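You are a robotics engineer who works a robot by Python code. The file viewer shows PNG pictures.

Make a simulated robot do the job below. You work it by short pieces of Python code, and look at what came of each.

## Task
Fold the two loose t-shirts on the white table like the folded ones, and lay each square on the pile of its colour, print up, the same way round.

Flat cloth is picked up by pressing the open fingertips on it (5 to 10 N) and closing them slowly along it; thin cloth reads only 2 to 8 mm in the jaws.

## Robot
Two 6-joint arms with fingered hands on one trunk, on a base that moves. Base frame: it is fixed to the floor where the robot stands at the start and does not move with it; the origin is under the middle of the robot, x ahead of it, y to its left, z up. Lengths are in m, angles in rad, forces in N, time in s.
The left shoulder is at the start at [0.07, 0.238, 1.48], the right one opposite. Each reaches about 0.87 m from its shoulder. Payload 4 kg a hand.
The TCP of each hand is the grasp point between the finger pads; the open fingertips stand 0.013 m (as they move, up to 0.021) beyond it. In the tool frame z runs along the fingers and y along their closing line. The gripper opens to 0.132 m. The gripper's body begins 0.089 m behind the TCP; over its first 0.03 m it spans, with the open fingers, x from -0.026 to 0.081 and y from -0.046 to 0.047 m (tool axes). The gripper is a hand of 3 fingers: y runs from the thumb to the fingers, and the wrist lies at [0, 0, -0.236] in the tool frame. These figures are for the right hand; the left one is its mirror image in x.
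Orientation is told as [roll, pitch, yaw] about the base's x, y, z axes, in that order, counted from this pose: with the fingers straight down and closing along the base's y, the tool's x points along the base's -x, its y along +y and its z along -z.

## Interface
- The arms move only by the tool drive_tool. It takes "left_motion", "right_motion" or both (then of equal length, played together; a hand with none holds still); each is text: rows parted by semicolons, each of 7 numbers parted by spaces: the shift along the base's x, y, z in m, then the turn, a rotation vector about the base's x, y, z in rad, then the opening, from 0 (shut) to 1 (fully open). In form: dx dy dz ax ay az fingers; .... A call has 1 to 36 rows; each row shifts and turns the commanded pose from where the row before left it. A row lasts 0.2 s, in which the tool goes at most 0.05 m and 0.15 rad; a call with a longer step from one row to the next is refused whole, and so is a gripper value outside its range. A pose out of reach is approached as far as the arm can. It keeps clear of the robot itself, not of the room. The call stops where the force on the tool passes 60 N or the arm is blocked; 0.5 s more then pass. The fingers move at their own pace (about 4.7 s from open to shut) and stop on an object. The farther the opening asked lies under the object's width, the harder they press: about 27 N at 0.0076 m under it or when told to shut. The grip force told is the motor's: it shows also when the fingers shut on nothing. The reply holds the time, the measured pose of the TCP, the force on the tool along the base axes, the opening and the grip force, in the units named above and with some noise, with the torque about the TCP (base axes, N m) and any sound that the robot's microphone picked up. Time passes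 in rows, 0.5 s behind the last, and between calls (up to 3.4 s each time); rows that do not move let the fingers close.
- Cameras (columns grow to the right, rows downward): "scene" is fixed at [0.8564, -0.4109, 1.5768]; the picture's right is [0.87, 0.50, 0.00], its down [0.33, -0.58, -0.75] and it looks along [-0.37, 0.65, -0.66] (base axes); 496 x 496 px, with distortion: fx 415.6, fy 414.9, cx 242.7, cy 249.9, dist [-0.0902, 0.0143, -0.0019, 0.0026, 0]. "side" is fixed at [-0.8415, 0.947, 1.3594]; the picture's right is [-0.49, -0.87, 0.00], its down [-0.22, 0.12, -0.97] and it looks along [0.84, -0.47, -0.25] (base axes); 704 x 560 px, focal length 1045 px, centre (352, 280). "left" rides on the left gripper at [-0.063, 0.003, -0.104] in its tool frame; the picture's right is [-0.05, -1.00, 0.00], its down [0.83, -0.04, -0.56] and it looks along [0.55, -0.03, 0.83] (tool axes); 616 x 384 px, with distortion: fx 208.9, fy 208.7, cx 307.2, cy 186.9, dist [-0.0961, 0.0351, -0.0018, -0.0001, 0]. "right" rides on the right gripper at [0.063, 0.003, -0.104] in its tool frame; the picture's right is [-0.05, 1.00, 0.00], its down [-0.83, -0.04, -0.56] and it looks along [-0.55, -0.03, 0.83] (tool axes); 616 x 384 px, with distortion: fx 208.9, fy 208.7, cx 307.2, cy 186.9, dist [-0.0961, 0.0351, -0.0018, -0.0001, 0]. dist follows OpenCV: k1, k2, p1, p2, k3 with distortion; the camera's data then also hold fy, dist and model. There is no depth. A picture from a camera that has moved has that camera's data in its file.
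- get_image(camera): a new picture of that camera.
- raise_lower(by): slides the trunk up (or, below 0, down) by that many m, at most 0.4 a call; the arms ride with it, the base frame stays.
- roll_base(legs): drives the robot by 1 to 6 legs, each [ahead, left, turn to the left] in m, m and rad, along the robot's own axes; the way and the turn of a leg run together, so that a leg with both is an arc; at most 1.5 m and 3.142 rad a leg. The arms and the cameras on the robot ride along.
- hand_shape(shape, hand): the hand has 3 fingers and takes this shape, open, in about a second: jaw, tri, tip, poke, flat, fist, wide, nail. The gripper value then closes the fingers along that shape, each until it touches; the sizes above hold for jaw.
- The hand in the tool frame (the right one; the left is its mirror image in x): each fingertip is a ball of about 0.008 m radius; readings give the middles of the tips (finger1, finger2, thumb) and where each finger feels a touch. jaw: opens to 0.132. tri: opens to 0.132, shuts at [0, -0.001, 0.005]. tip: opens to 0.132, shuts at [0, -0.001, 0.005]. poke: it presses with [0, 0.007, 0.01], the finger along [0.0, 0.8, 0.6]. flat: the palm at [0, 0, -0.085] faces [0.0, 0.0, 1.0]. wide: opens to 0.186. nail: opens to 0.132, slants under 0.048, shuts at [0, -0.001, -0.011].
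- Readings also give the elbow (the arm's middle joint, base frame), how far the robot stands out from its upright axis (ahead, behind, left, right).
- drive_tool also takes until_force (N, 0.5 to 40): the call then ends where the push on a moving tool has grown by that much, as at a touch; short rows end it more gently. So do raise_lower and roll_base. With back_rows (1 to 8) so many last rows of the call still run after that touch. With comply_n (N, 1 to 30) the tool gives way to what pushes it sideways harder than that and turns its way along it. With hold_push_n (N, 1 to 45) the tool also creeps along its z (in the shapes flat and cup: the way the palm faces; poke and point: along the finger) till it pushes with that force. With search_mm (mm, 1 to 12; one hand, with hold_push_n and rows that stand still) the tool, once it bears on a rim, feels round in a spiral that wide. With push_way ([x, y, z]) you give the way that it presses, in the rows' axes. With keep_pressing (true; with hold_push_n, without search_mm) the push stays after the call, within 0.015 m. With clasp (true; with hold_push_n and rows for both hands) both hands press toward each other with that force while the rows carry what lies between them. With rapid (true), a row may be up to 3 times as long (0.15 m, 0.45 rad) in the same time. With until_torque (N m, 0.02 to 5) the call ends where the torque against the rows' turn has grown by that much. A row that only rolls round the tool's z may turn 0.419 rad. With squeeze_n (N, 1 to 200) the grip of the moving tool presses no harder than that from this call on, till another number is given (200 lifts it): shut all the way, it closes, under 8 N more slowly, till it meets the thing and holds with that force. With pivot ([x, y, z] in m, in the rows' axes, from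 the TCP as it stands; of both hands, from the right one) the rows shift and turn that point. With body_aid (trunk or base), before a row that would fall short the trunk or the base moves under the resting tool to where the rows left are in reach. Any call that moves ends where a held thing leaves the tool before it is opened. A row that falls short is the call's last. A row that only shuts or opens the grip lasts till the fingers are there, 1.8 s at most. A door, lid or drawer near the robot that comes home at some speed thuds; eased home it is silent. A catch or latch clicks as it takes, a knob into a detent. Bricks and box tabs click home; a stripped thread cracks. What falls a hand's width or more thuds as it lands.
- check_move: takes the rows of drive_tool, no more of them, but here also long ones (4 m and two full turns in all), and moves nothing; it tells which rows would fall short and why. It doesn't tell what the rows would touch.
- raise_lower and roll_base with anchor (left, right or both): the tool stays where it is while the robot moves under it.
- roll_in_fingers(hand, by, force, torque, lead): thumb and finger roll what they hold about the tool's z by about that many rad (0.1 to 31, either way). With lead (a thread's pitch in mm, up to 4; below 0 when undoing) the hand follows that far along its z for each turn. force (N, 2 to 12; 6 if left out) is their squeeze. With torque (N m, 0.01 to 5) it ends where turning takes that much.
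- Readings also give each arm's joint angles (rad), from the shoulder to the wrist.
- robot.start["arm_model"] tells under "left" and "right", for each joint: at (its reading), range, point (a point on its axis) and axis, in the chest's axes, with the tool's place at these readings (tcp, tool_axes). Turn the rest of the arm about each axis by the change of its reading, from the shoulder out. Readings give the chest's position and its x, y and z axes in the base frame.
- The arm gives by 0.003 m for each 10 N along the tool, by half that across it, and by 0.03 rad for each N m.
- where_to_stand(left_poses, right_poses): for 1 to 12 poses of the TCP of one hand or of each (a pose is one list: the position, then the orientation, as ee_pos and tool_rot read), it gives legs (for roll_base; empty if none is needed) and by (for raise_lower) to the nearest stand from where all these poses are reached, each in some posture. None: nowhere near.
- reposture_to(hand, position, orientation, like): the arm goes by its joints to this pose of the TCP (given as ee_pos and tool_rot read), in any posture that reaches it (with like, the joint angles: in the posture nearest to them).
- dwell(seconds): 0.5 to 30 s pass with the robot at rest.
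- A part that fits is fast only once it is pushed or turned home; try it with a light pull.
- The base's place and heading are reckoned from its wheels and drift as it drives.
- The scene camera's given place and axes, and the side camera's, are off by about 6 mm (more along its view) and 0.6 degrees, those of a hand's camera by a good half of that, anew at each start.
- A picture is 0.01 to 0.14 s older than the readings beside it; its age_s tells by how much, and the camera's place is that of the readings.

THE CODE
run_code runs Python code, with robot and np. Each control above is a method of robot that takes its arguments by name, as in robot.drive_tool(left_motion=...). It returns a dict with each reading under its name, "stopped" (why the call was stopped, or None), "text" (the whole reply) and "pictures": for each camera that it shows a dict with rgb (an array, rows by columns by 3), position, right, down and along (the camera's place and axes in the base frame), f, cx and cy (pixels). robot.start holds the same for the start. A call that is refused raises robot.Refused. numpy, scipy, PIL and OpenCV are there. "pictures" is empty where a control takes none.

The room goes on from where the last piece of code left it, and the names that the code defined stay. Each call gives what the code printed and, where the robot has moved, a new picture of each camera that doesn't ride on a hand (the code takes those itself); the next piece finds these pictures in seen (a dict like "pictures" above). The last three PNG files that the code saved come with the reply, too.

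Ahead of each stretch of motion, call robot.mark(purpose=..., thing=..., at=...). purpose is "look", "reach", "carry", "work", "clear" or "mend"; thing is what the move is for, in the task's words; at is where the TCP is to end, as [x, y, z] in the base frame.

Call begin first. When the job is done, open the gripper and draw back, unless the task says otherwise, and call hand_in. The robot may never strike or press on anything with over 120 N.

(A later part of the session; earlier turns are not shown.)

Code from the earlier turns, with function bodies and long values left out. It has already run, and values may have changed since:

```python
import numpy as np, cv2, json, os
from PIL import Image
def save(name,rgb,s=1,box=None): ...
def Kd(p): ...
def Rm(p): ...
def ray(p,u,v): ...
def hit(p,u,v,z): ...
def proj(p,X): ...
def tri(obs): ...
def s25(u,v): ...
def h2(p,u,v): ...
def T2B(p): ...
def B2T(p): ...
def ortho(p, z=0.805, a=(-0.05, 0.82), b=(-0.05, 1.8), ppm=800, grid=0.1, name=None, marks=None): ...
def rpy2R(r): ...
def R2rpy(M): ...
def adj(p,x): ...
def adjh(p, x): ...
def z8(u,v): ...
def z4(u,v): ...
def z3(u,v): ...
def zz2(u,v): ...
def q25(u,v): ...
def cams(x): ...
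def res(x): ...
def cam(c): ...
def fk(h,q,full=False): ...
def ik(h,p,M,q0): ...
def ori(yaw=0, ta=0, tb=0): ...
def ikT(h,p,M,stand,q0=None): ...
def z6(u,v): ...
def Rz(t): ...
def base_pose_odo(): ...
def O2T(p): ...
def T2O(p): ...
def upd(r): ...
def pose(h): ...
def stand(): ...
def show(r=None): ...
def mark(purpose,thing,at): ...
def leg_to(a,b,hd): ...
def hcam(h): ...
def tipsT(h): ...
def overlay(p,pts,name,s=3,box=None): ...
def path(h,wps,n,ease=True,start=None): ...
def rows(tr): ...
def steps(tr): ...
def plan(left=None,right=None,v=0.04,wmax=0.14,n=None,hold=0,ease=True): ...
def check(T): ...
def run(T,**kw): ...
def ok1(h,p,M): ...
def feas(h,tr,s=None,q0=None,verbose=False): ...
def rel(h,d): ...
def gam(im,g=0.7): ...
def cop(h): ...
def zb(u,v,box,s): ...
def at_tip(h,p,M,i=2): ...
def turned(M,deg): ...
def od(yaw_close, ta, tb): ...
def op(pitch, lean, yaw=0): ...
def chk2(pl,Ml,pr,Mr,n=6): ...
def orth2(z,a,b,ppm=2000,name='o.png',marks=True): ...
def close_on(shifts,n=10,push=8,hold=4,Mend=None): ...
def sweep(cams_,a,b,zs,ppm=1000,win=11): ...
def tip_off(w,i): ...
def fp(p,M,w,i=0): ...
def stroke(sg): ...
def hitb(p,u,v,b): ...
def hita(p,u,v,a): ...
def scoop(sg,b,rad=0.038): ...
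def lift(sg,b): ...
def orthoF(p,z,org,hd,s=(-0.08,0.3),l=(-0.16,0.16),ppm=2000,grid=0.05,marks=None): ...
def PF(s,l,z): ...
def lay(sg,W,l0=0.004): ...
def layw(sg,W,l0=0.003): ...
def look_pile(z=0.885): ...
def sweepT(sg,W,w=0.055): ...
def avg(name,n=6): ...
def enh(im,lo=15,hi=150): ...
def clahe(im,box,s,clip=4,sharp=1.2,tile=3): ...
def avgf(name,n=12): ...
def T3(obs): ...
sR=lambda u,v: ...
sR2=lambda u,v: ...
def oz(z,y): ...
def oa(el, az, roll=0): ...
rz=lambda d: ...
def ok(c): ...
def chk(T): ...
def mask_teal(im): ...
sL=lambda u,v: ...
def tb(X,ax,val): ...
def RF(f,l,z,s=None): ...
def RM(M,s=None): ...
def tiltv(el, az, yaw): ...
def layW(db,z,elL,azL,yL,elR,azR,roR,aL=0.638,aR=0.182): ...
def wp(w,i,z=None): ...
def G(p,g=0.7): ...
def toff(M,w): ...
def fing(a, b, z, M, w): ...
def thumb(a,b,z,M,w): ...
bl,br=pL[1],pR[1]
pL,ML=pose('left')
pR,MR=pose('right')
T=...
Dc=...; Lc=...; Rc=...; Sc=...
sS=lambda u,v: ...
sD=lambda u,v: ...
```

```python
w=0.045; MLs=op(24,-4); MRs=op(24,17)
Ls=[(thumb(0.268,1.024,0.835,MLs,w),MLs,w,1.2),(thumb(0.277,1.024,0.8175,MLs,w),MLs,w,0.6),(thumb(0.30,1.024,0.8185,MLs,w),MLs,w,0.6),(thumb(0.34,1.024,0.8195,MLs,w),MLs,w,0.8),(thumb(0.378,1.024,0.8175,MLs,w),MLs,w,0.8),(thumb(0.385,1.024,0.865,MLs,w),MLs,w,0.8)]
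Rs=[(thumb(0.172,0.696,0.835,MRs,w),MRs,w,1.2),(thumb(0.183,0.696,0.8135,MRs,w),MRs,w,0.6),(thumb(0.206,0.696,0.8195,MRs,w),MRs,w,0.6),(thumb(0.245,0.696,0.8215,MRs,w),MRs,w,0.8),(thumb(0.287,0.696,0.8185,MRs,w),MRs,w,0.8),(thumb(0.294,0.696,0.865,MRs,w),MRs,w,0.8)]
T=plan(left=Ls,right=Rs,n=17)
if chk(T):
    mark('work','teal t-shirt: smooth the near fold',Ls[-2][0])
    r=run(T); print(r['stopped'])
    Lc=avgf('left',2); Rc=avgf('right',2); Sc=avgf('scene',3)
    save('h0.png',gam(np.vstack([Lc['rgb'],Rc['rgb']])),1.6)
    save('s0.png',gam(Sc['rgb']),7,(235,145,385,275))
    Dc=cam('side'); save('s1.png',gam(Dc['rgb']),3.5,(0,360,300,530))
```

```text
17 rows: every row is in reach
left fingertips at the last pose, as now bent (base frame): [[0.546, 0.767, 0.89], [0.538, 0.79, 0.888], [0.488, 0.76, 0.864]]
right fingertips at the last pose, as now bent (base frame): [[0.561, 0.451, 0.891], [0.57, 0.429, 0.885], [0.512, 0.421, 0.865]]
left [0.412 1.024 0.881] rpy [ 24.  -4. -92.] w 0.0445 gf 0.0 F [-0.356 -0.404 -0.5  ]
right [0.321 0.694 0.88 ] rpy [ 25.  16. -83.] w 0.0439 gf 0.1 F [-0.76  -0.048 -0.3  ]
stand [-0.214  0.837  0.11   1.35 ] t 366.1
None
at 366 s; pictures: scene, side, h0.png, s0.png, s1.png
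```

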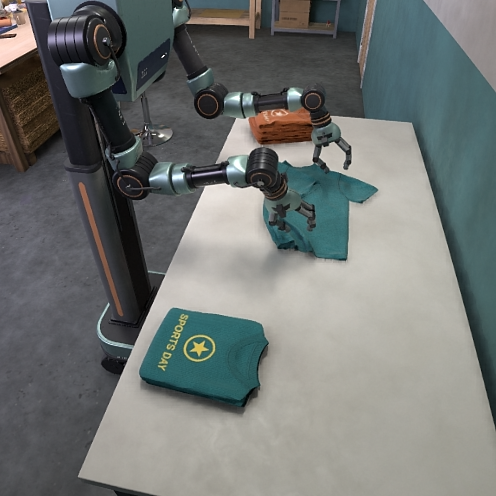

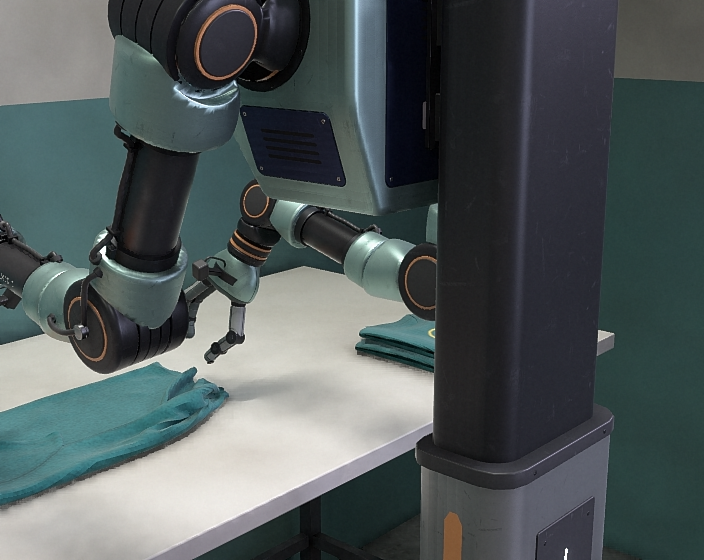

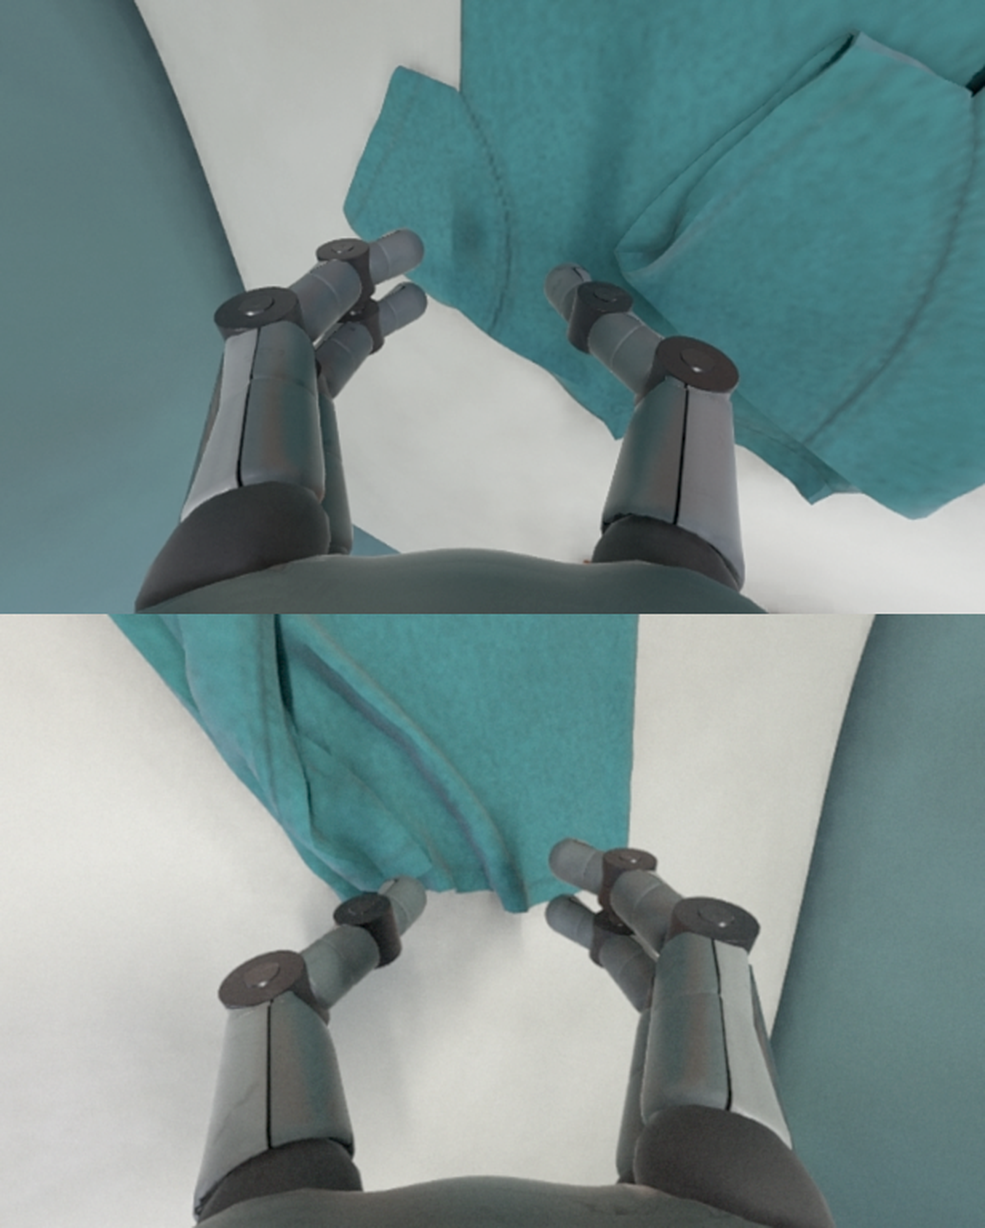

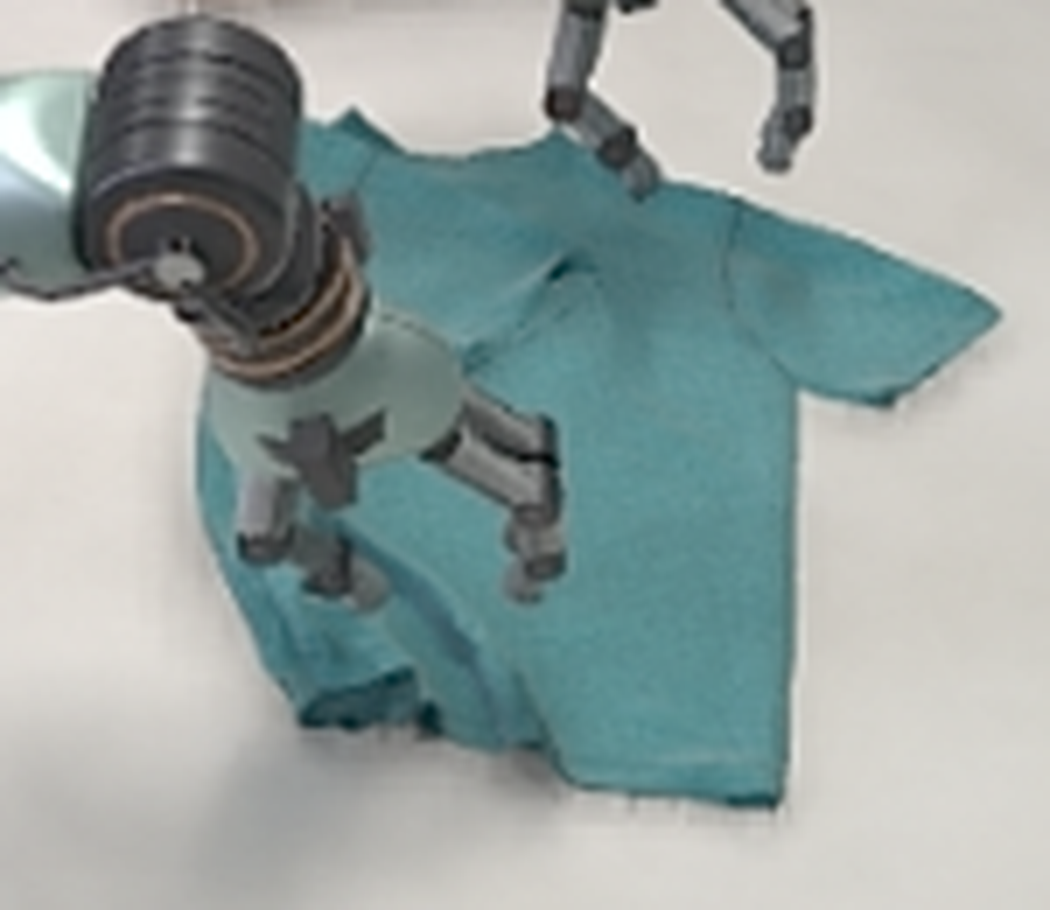

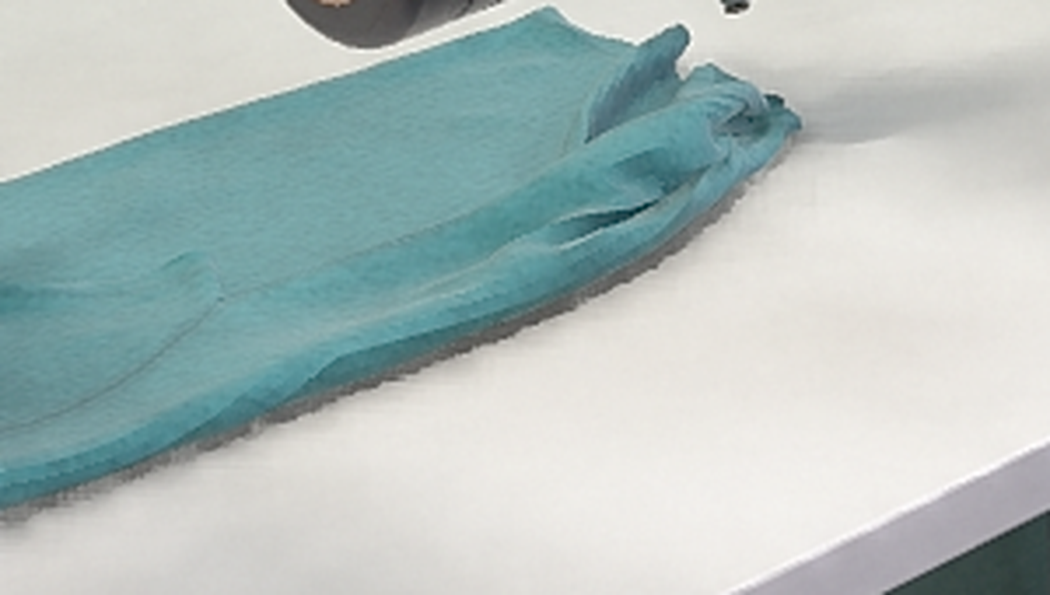

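```python
Rc=avgf('right',6); Sc=avgf('scene',10)
save('h0.png',gam(Rc['rgb']),4,(100,0,380,240))
Image.fromarray(clahe(Rc['f32'],(100,0,380,240),4,3)).save('a.png')
ortho(G(Rc),z=0.815,a=(0.16,0.42),b=(0.64,0.86),ppm=3600,grid=0.02,name='o.png')
```

```text
at 366 s; pictures: h0.png, a.png, o.png
```

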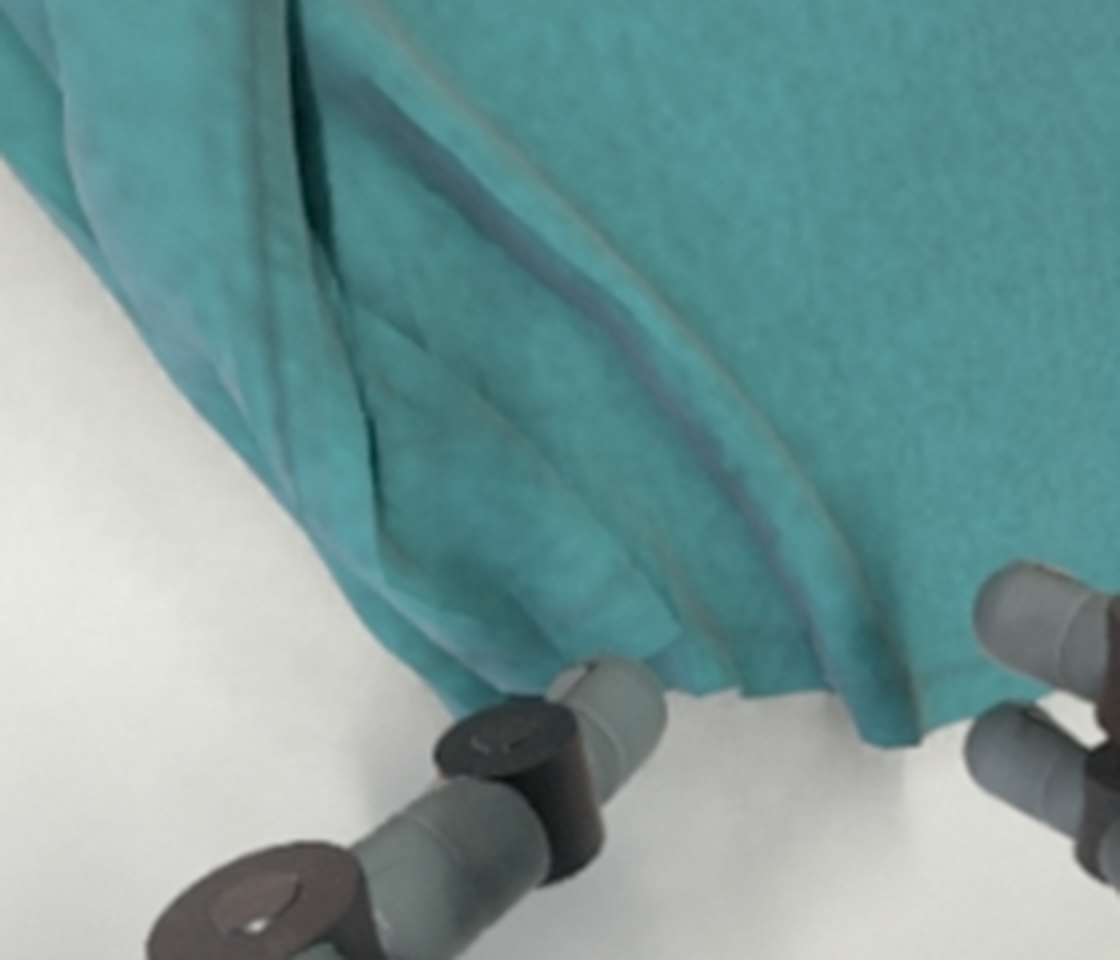

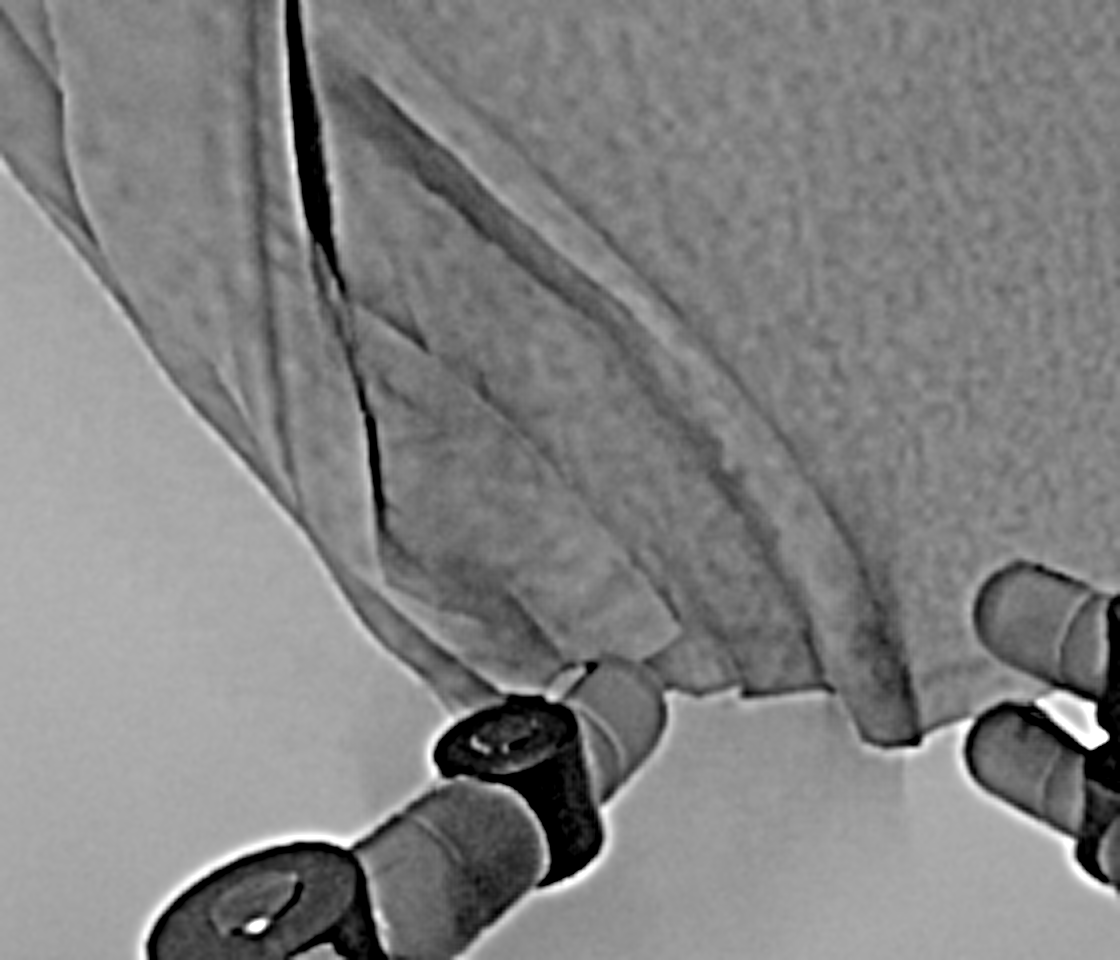

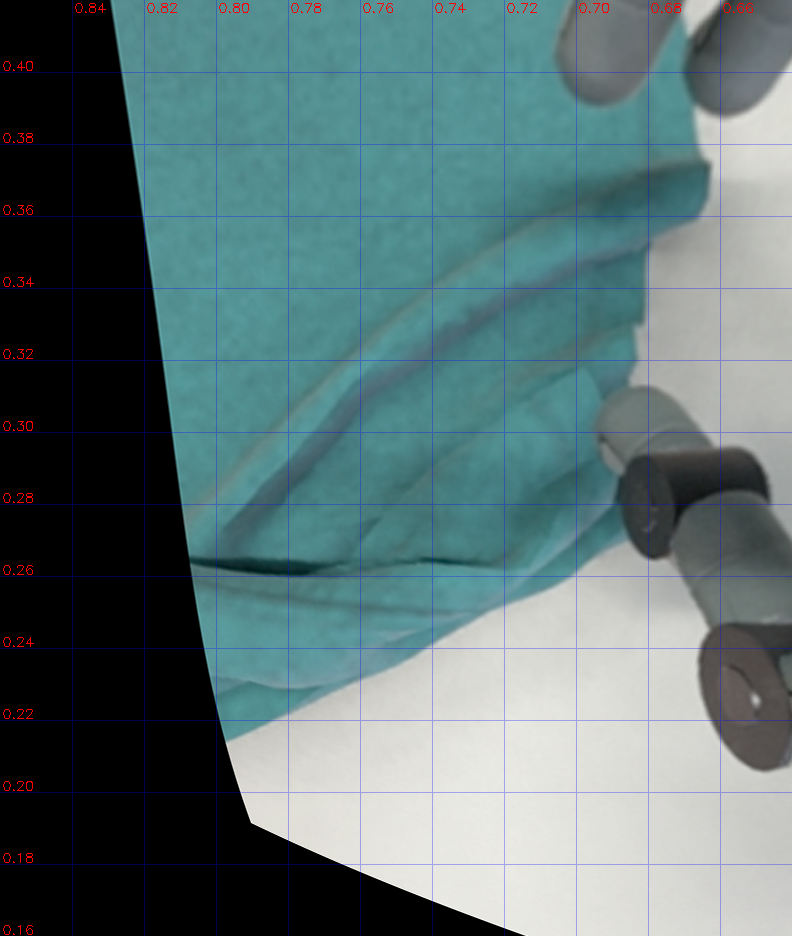

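```python
save('s0.png',gam(Sc['rgb']),16,(260,215,330,265))
Dc=avgf('side',4); save('s1.png',gam(Dc['rgb']),10,(140,355,240,435))
sS=lambda u,v:(Sc,235+u/7-.5,145+v/7-.5)
sR=lambda u,v:(Rc,100+u/4-.5,v/4-.5)
sD=lambda u,v:(Dc,u/3.5-.5,360+v/3.5-.5)
print('flap far corner',T3([sR(682,632),sD(708,66)]),T3([sS(415,675),sD(708,66)]))
print('ridge',T3([sR(895,745),sD(680,26)]))
```

```text
[array([0.006, 0.006])] [array([0., 0.])] flap far corner [0.311 0.695 0.83 ] [0.317 0.682 0.825]
[array([0.004, 0.004])] ridge [0.358 0.666 0.829]
at 366 s; pictures: s0.png, s1.png
```

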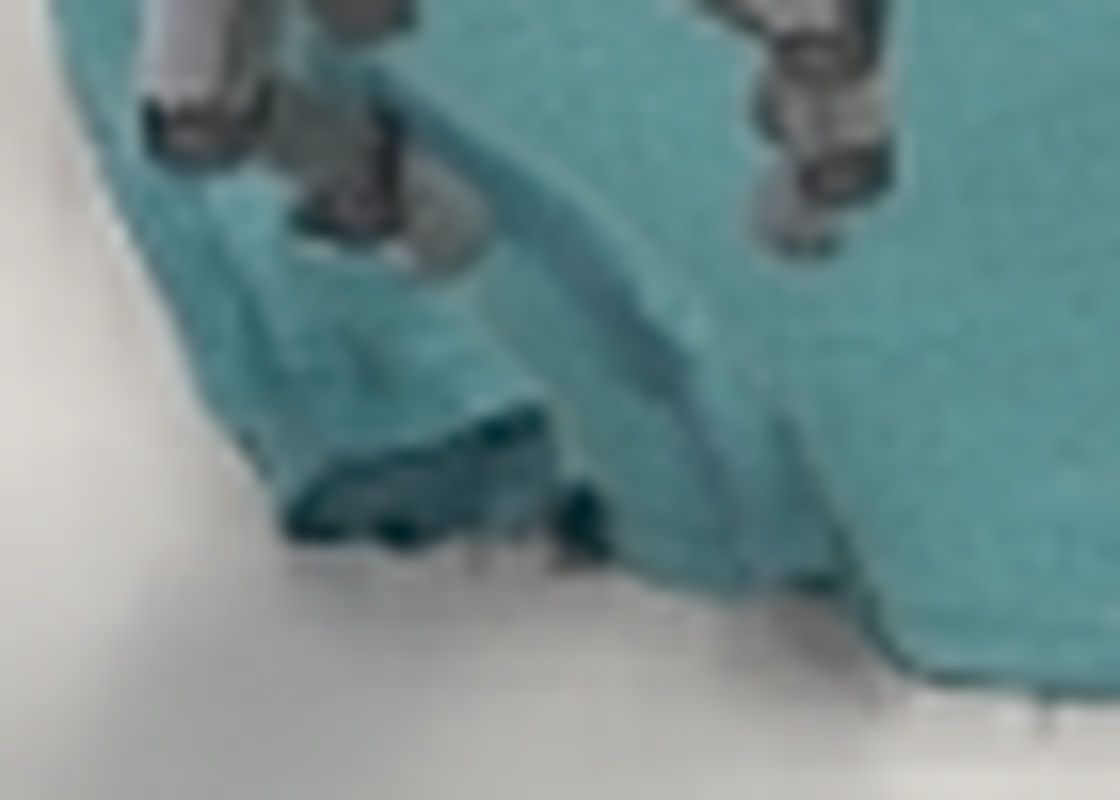

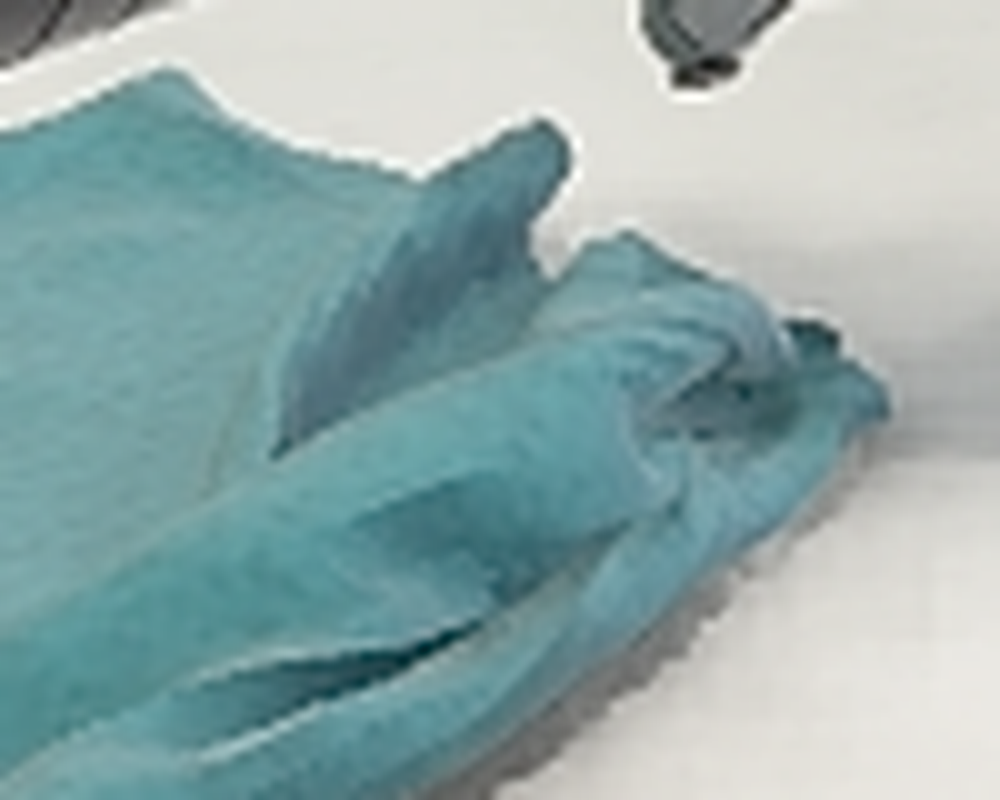

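```python
MRs=op(3,15,18); w=0.036
g=np.array([0.301,0.702,0.8255])
T=plan(right=[(g+[0.003,-0.002,0.035],op(8,15,14),w),(g,MRs,w)],left=[(np.array([0.36,1.03,0.90]),op(8,-10),0.04)],n=7)
if chk(T):
    mark('mend','teal t-shirt: bunched hem corner',g)
    r=run(T); print(tipsT('right'))
    Rc=avgf('right',2); save('h0.png',gam(Rc['rgb']),3,(120,0,480,290))
    Dc=cam('side'); save('s1.png',gam(Dc['rgb']),7,(130,335,270,440))
```

```text
7 rows: every row is in reach
left fingertips at the last pose, as now bent (base frame): [[0.497, 0.755, 0.901], [0.489, 0.778, 0.897], [0.434, 0.746, 0.891]]
right fingertips at the last pose, as now bent (base frame): [[0.533, 0.459, 0.825], [0.547, 0.44, 0.82], [0.492, 0.411, 0.82]]
left [0.36  1.029 0.9  ] rpy [  8. -10. -92.] w 0.0398 gf 0.0 F [-0.45 -0.37 -0.5 ]
right [0.301 0.703 0.826] rpy [  3.  15. -71.] w 0.0343 gf 0.0 F [-0.8   -0.458 -0.3  ]
stand [-0.214  0.837  0.11   1.35 ] t 368.1
[[0.323 0.723 0.825]
 [0.33  0.702 0.818]
 [0.276 0.695 0.82 ]]
at 368 s; pictures: scene, side, h0.png, s1.png
```

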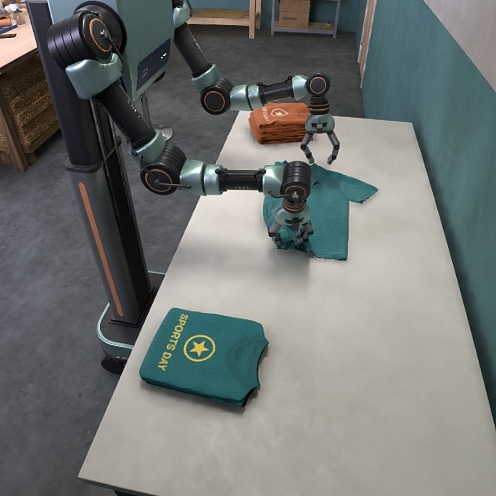

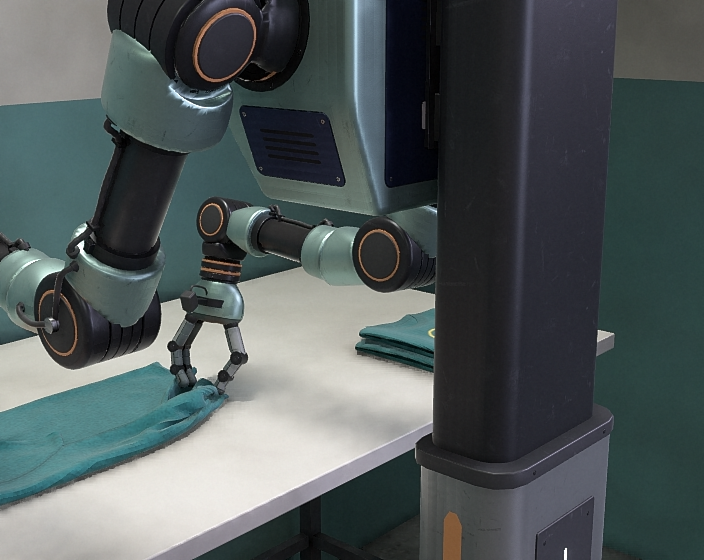

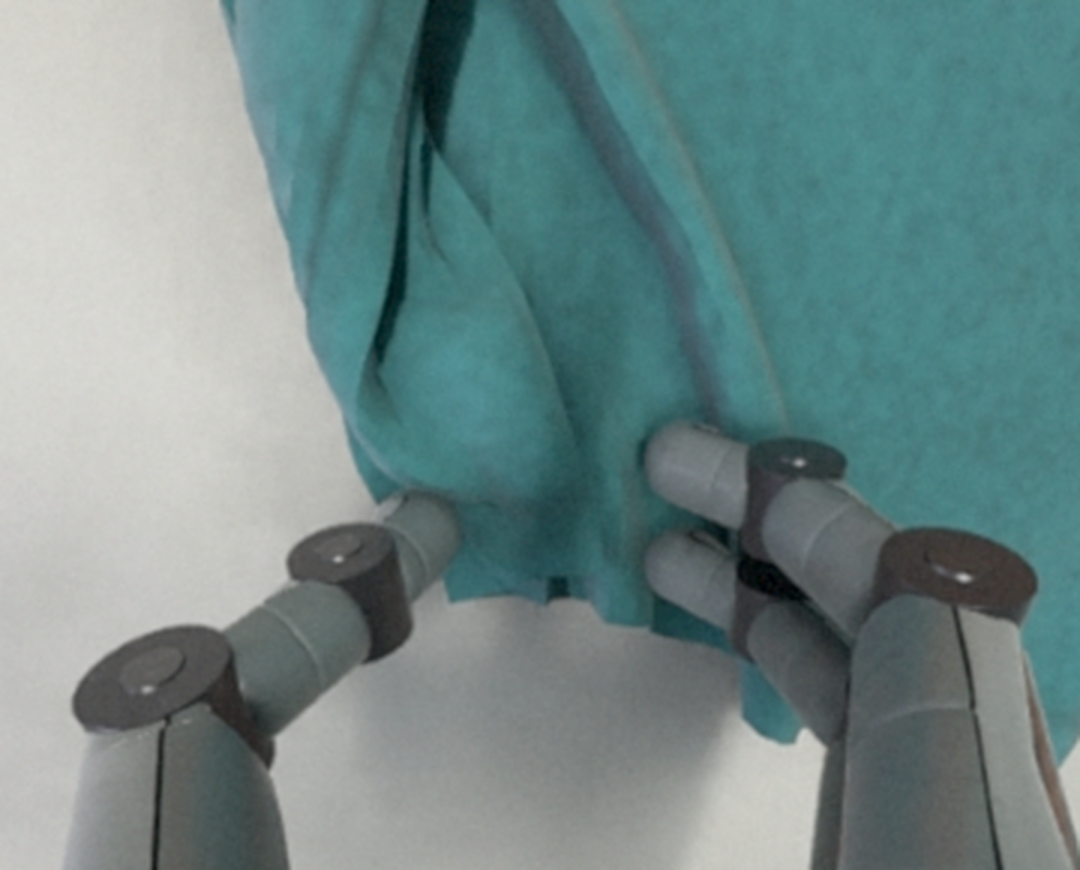

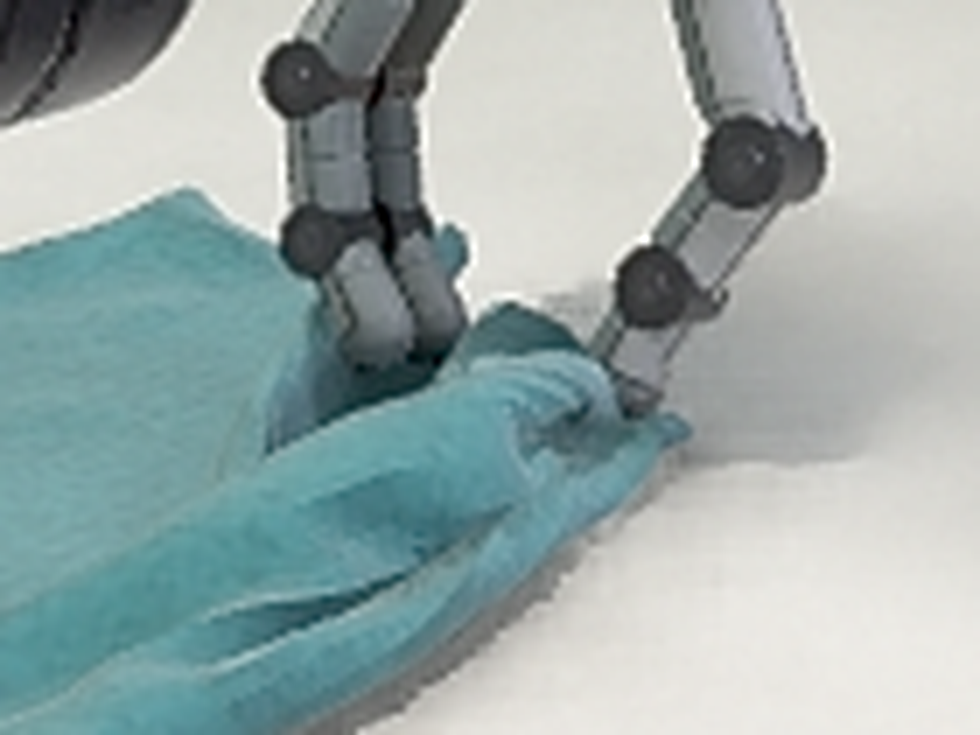

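```python
T=plan(right=[(g+[-0.003,-0.001,0.003],MRs,0.0)],n=7,hold=3,ease=False)
r=run(T)
Rc=hcam('right'); save('h0.png',gam(Rc['rgb']),3,(120,0,480,290))
if r['right_gripper_width']>0.003:
    T=plan(right=[(np.array([0.28,0.70,0.848]),op(2,15,12),0),(np.array([0.225,0.696,0.855]),op(0,16,4),0),(np.array([0.185,0.694,0.848]),op(-2,16,0),0)],n=7)
    if chk(T):
        mark('mend','teal t-shirt: draw the hem end out',(0.185,0.694,0.848))
        r=run(T)
        Rc=avgf('right',2); save('h1.png',gam(Rc['rgb']),3,(120,0,480,290))
        Sc=avgf('scene',3); save('s0.png',gam(Sc['rgb']),7,(215,145,365,275))
```

```text
left [0.361 1.03  0.9  ] rpy [  8. -10. -92.] w 0.0398 gf 0.0 F [-0.101 -0.283 -0.4  ]
right [0.298 0.7   0.828] rpy [  3.  15. -71.] w 0.0099 gf 26.9 F [-0.76  -0.048 -0.1  ]
stand [-0.214  0.837  0.11   1.35 ] t 370.9
7 rows: every row is in reach
right fingertips at the last pose, as now bent (base frame): [[0.412, 0.396, 0.85], [0.42, 0.375, 0.842], [0.404, 0.381, 0.849]]
left [0.361 1.03  0.9  ] rpy [  8. -10. -91.] w 0.0398 gf 0.1 F [-0.262 -0.437 -0.3  ]
right [0.185 0.694 0.849] rpy [ -2.  16. -91.] w 0.0061 gf 27.2 F [-0.276  0.417 -0.2  ]
stand [-0.214  0.837  0.11   1.35 ] t 372.8
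at 373 s; pictures: scene, side, h0.png, h1.png, s0.png
```

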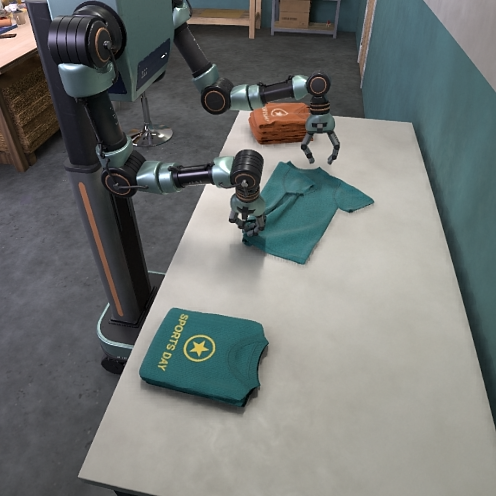

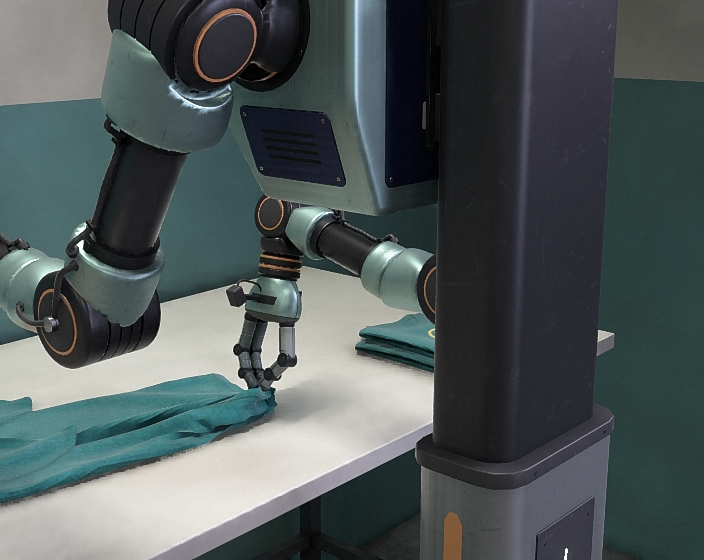

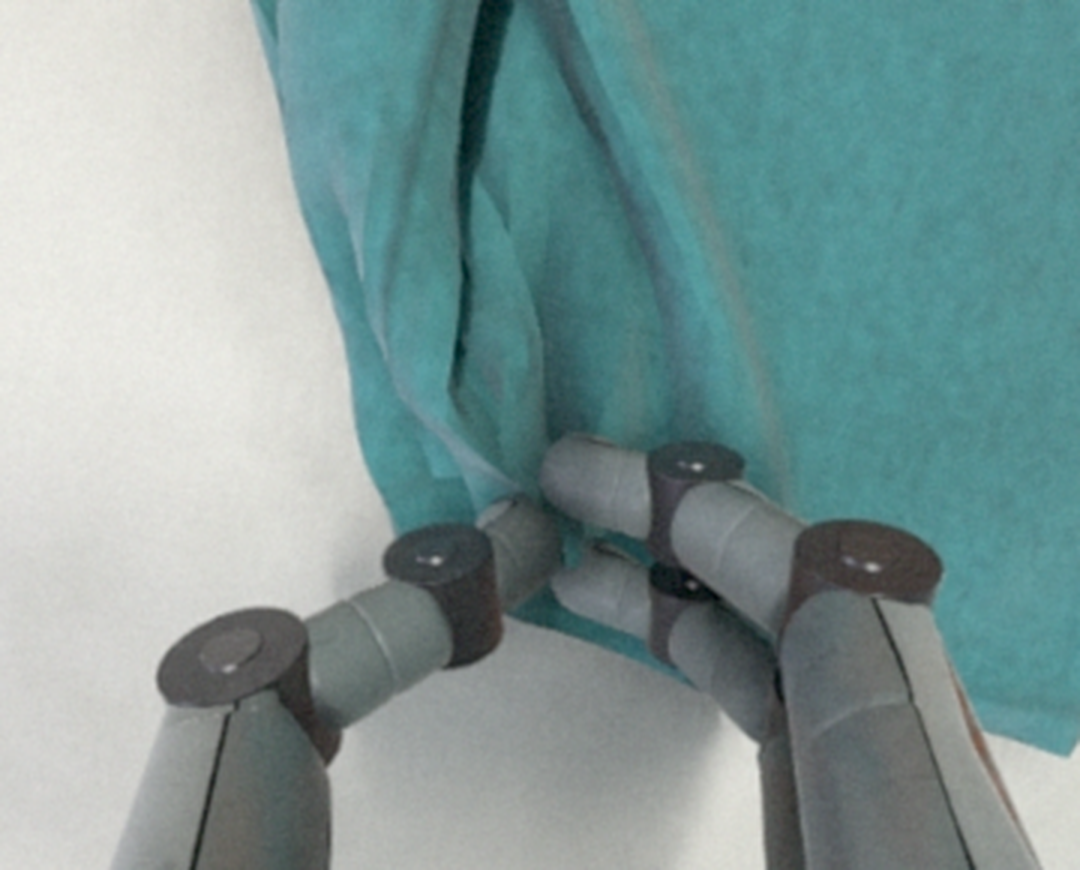

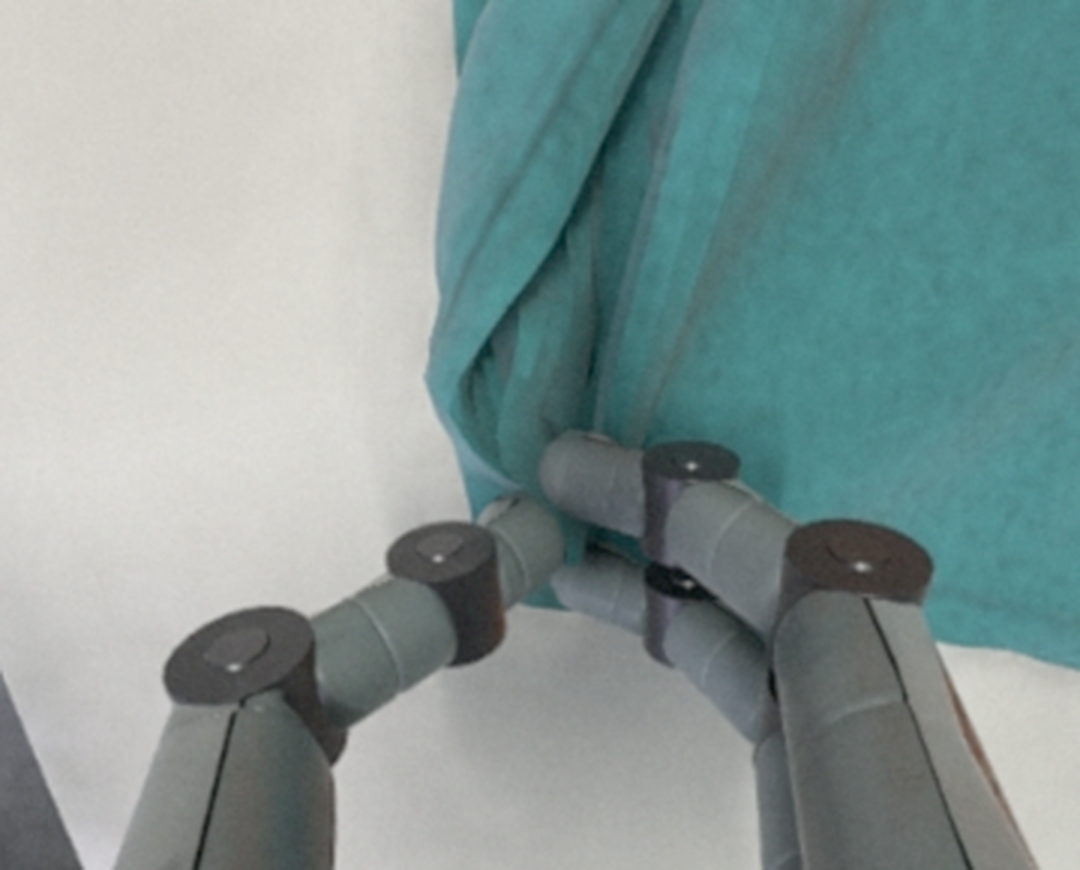

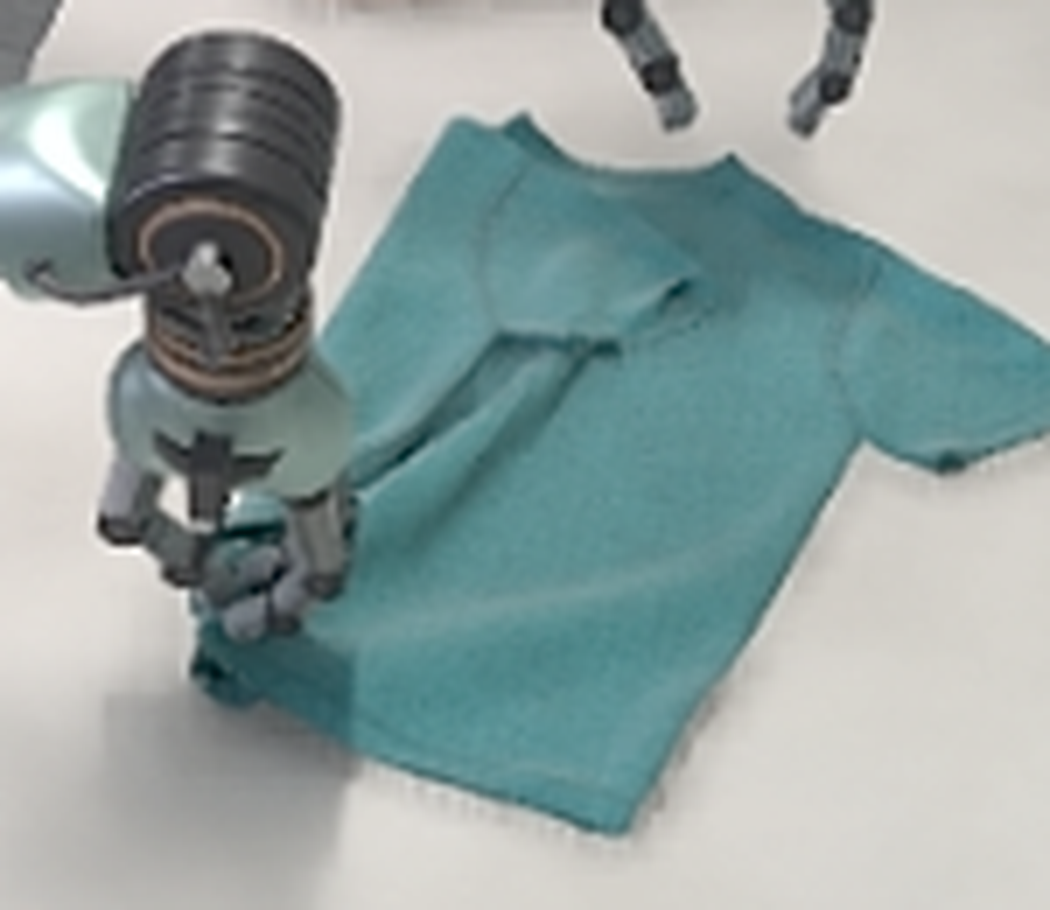

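```python
Sc=avgf('scene',6); Dc=avgf('side',4); Lc=avgf('left',3)
ortho(G(Sc),z=0.808,a=(0.05,0.62),b=(0.55,1.2),ppm=1500,grid=0.05,name='o3.png')
save('s1.png',gam(Dc['rgb']),7,(140,350,290,460))
save('s0.png',gam(Sc['rgb']),16,(230,215,300,265))
```

```text
at 373 s; pictures: o3.png, s1.png, s0.png
```

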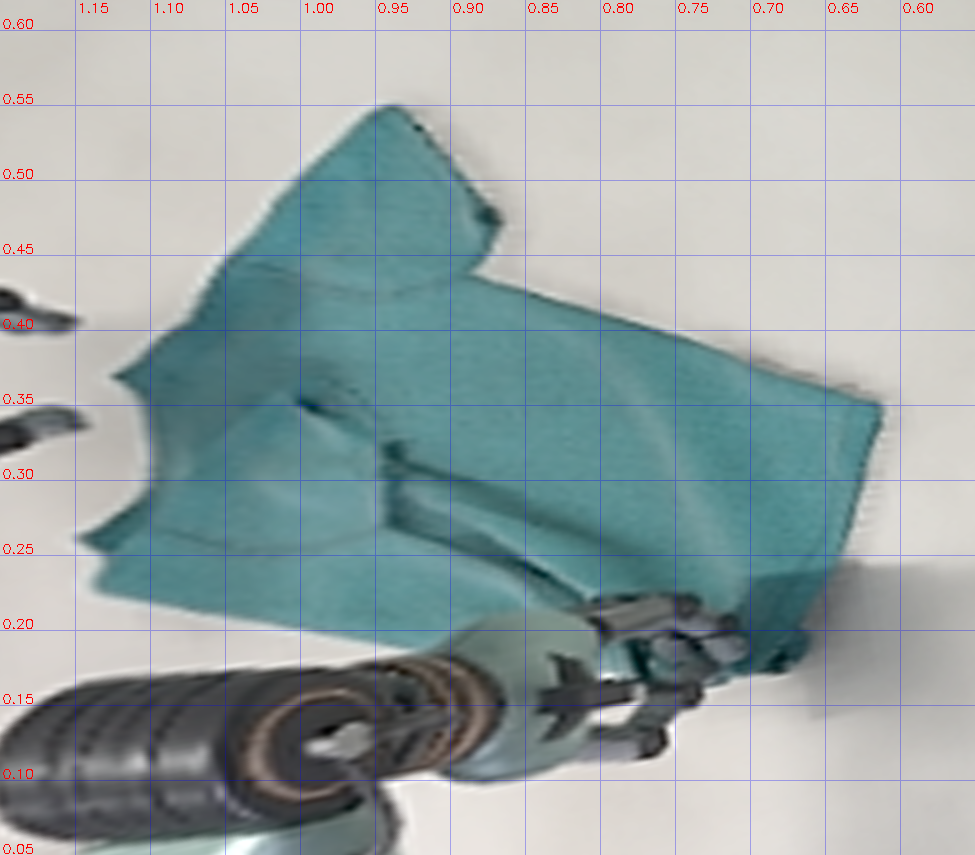

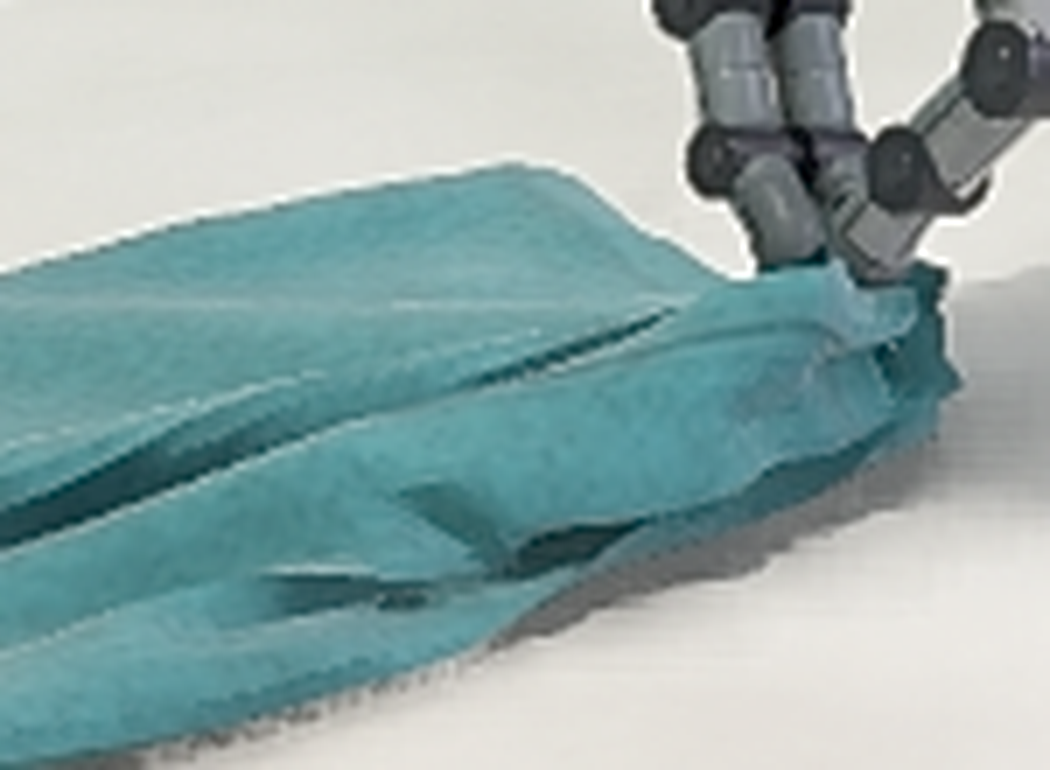

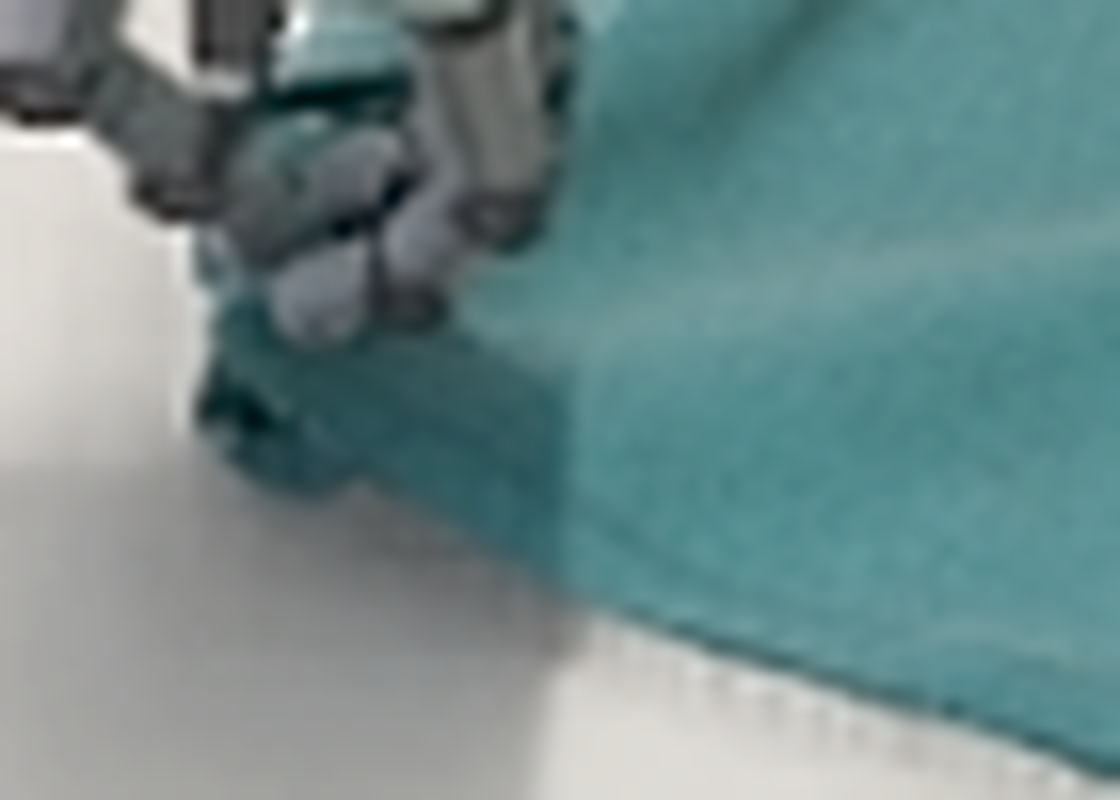

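```python
pR,MR=pose('right')
T=plan(right=[(pR+[-0.004,0,-0.012],MR,0.012,0.6),(pR+[-0.012,0,-0.01],MR,0.036,1.0),(np.array([0.17,0.70,0.90]),op(4,22),0.04,1.0)],n=11)
if chk(T):
    r=run(T)
    Rc=avgf('right',5); Sc=avgf('scene',6); Dc=avgf('side',4)
    save('h0.png',gam(Rc['rgb']),4,(170,0,450,240))
    save('s1.png',gam(Dc['rgb']),7,(140,350,290,460))
    save('s0.png',gam(Sc['rgb']),7,(215,145,365,275))
```

```text
11 rows: every row is in reach
right fingertips at the last pose, as now bent (base frame): [[0.395, 0.396, 0.902], [0.404, 0.376, 0.893], [0.388, 0.381, 0.898]]
left [0.361 1.03  0.9  ] rpy [  8. -10. -91.] w 0.0398 gf 0.0 F [-0.134 -0.377 -0.3  ]
right [0.17 0.7  0.9 ] rpy [  4.  22. -88.] w 0.037 gf 0.1 F [-0.693  0.141 -0.2  ]
stand [-0.214  0.837  0.11   1.35 ] t 375.5
at 376 s; pictures: scene, side, h0.png, s1.png, s0.png
```

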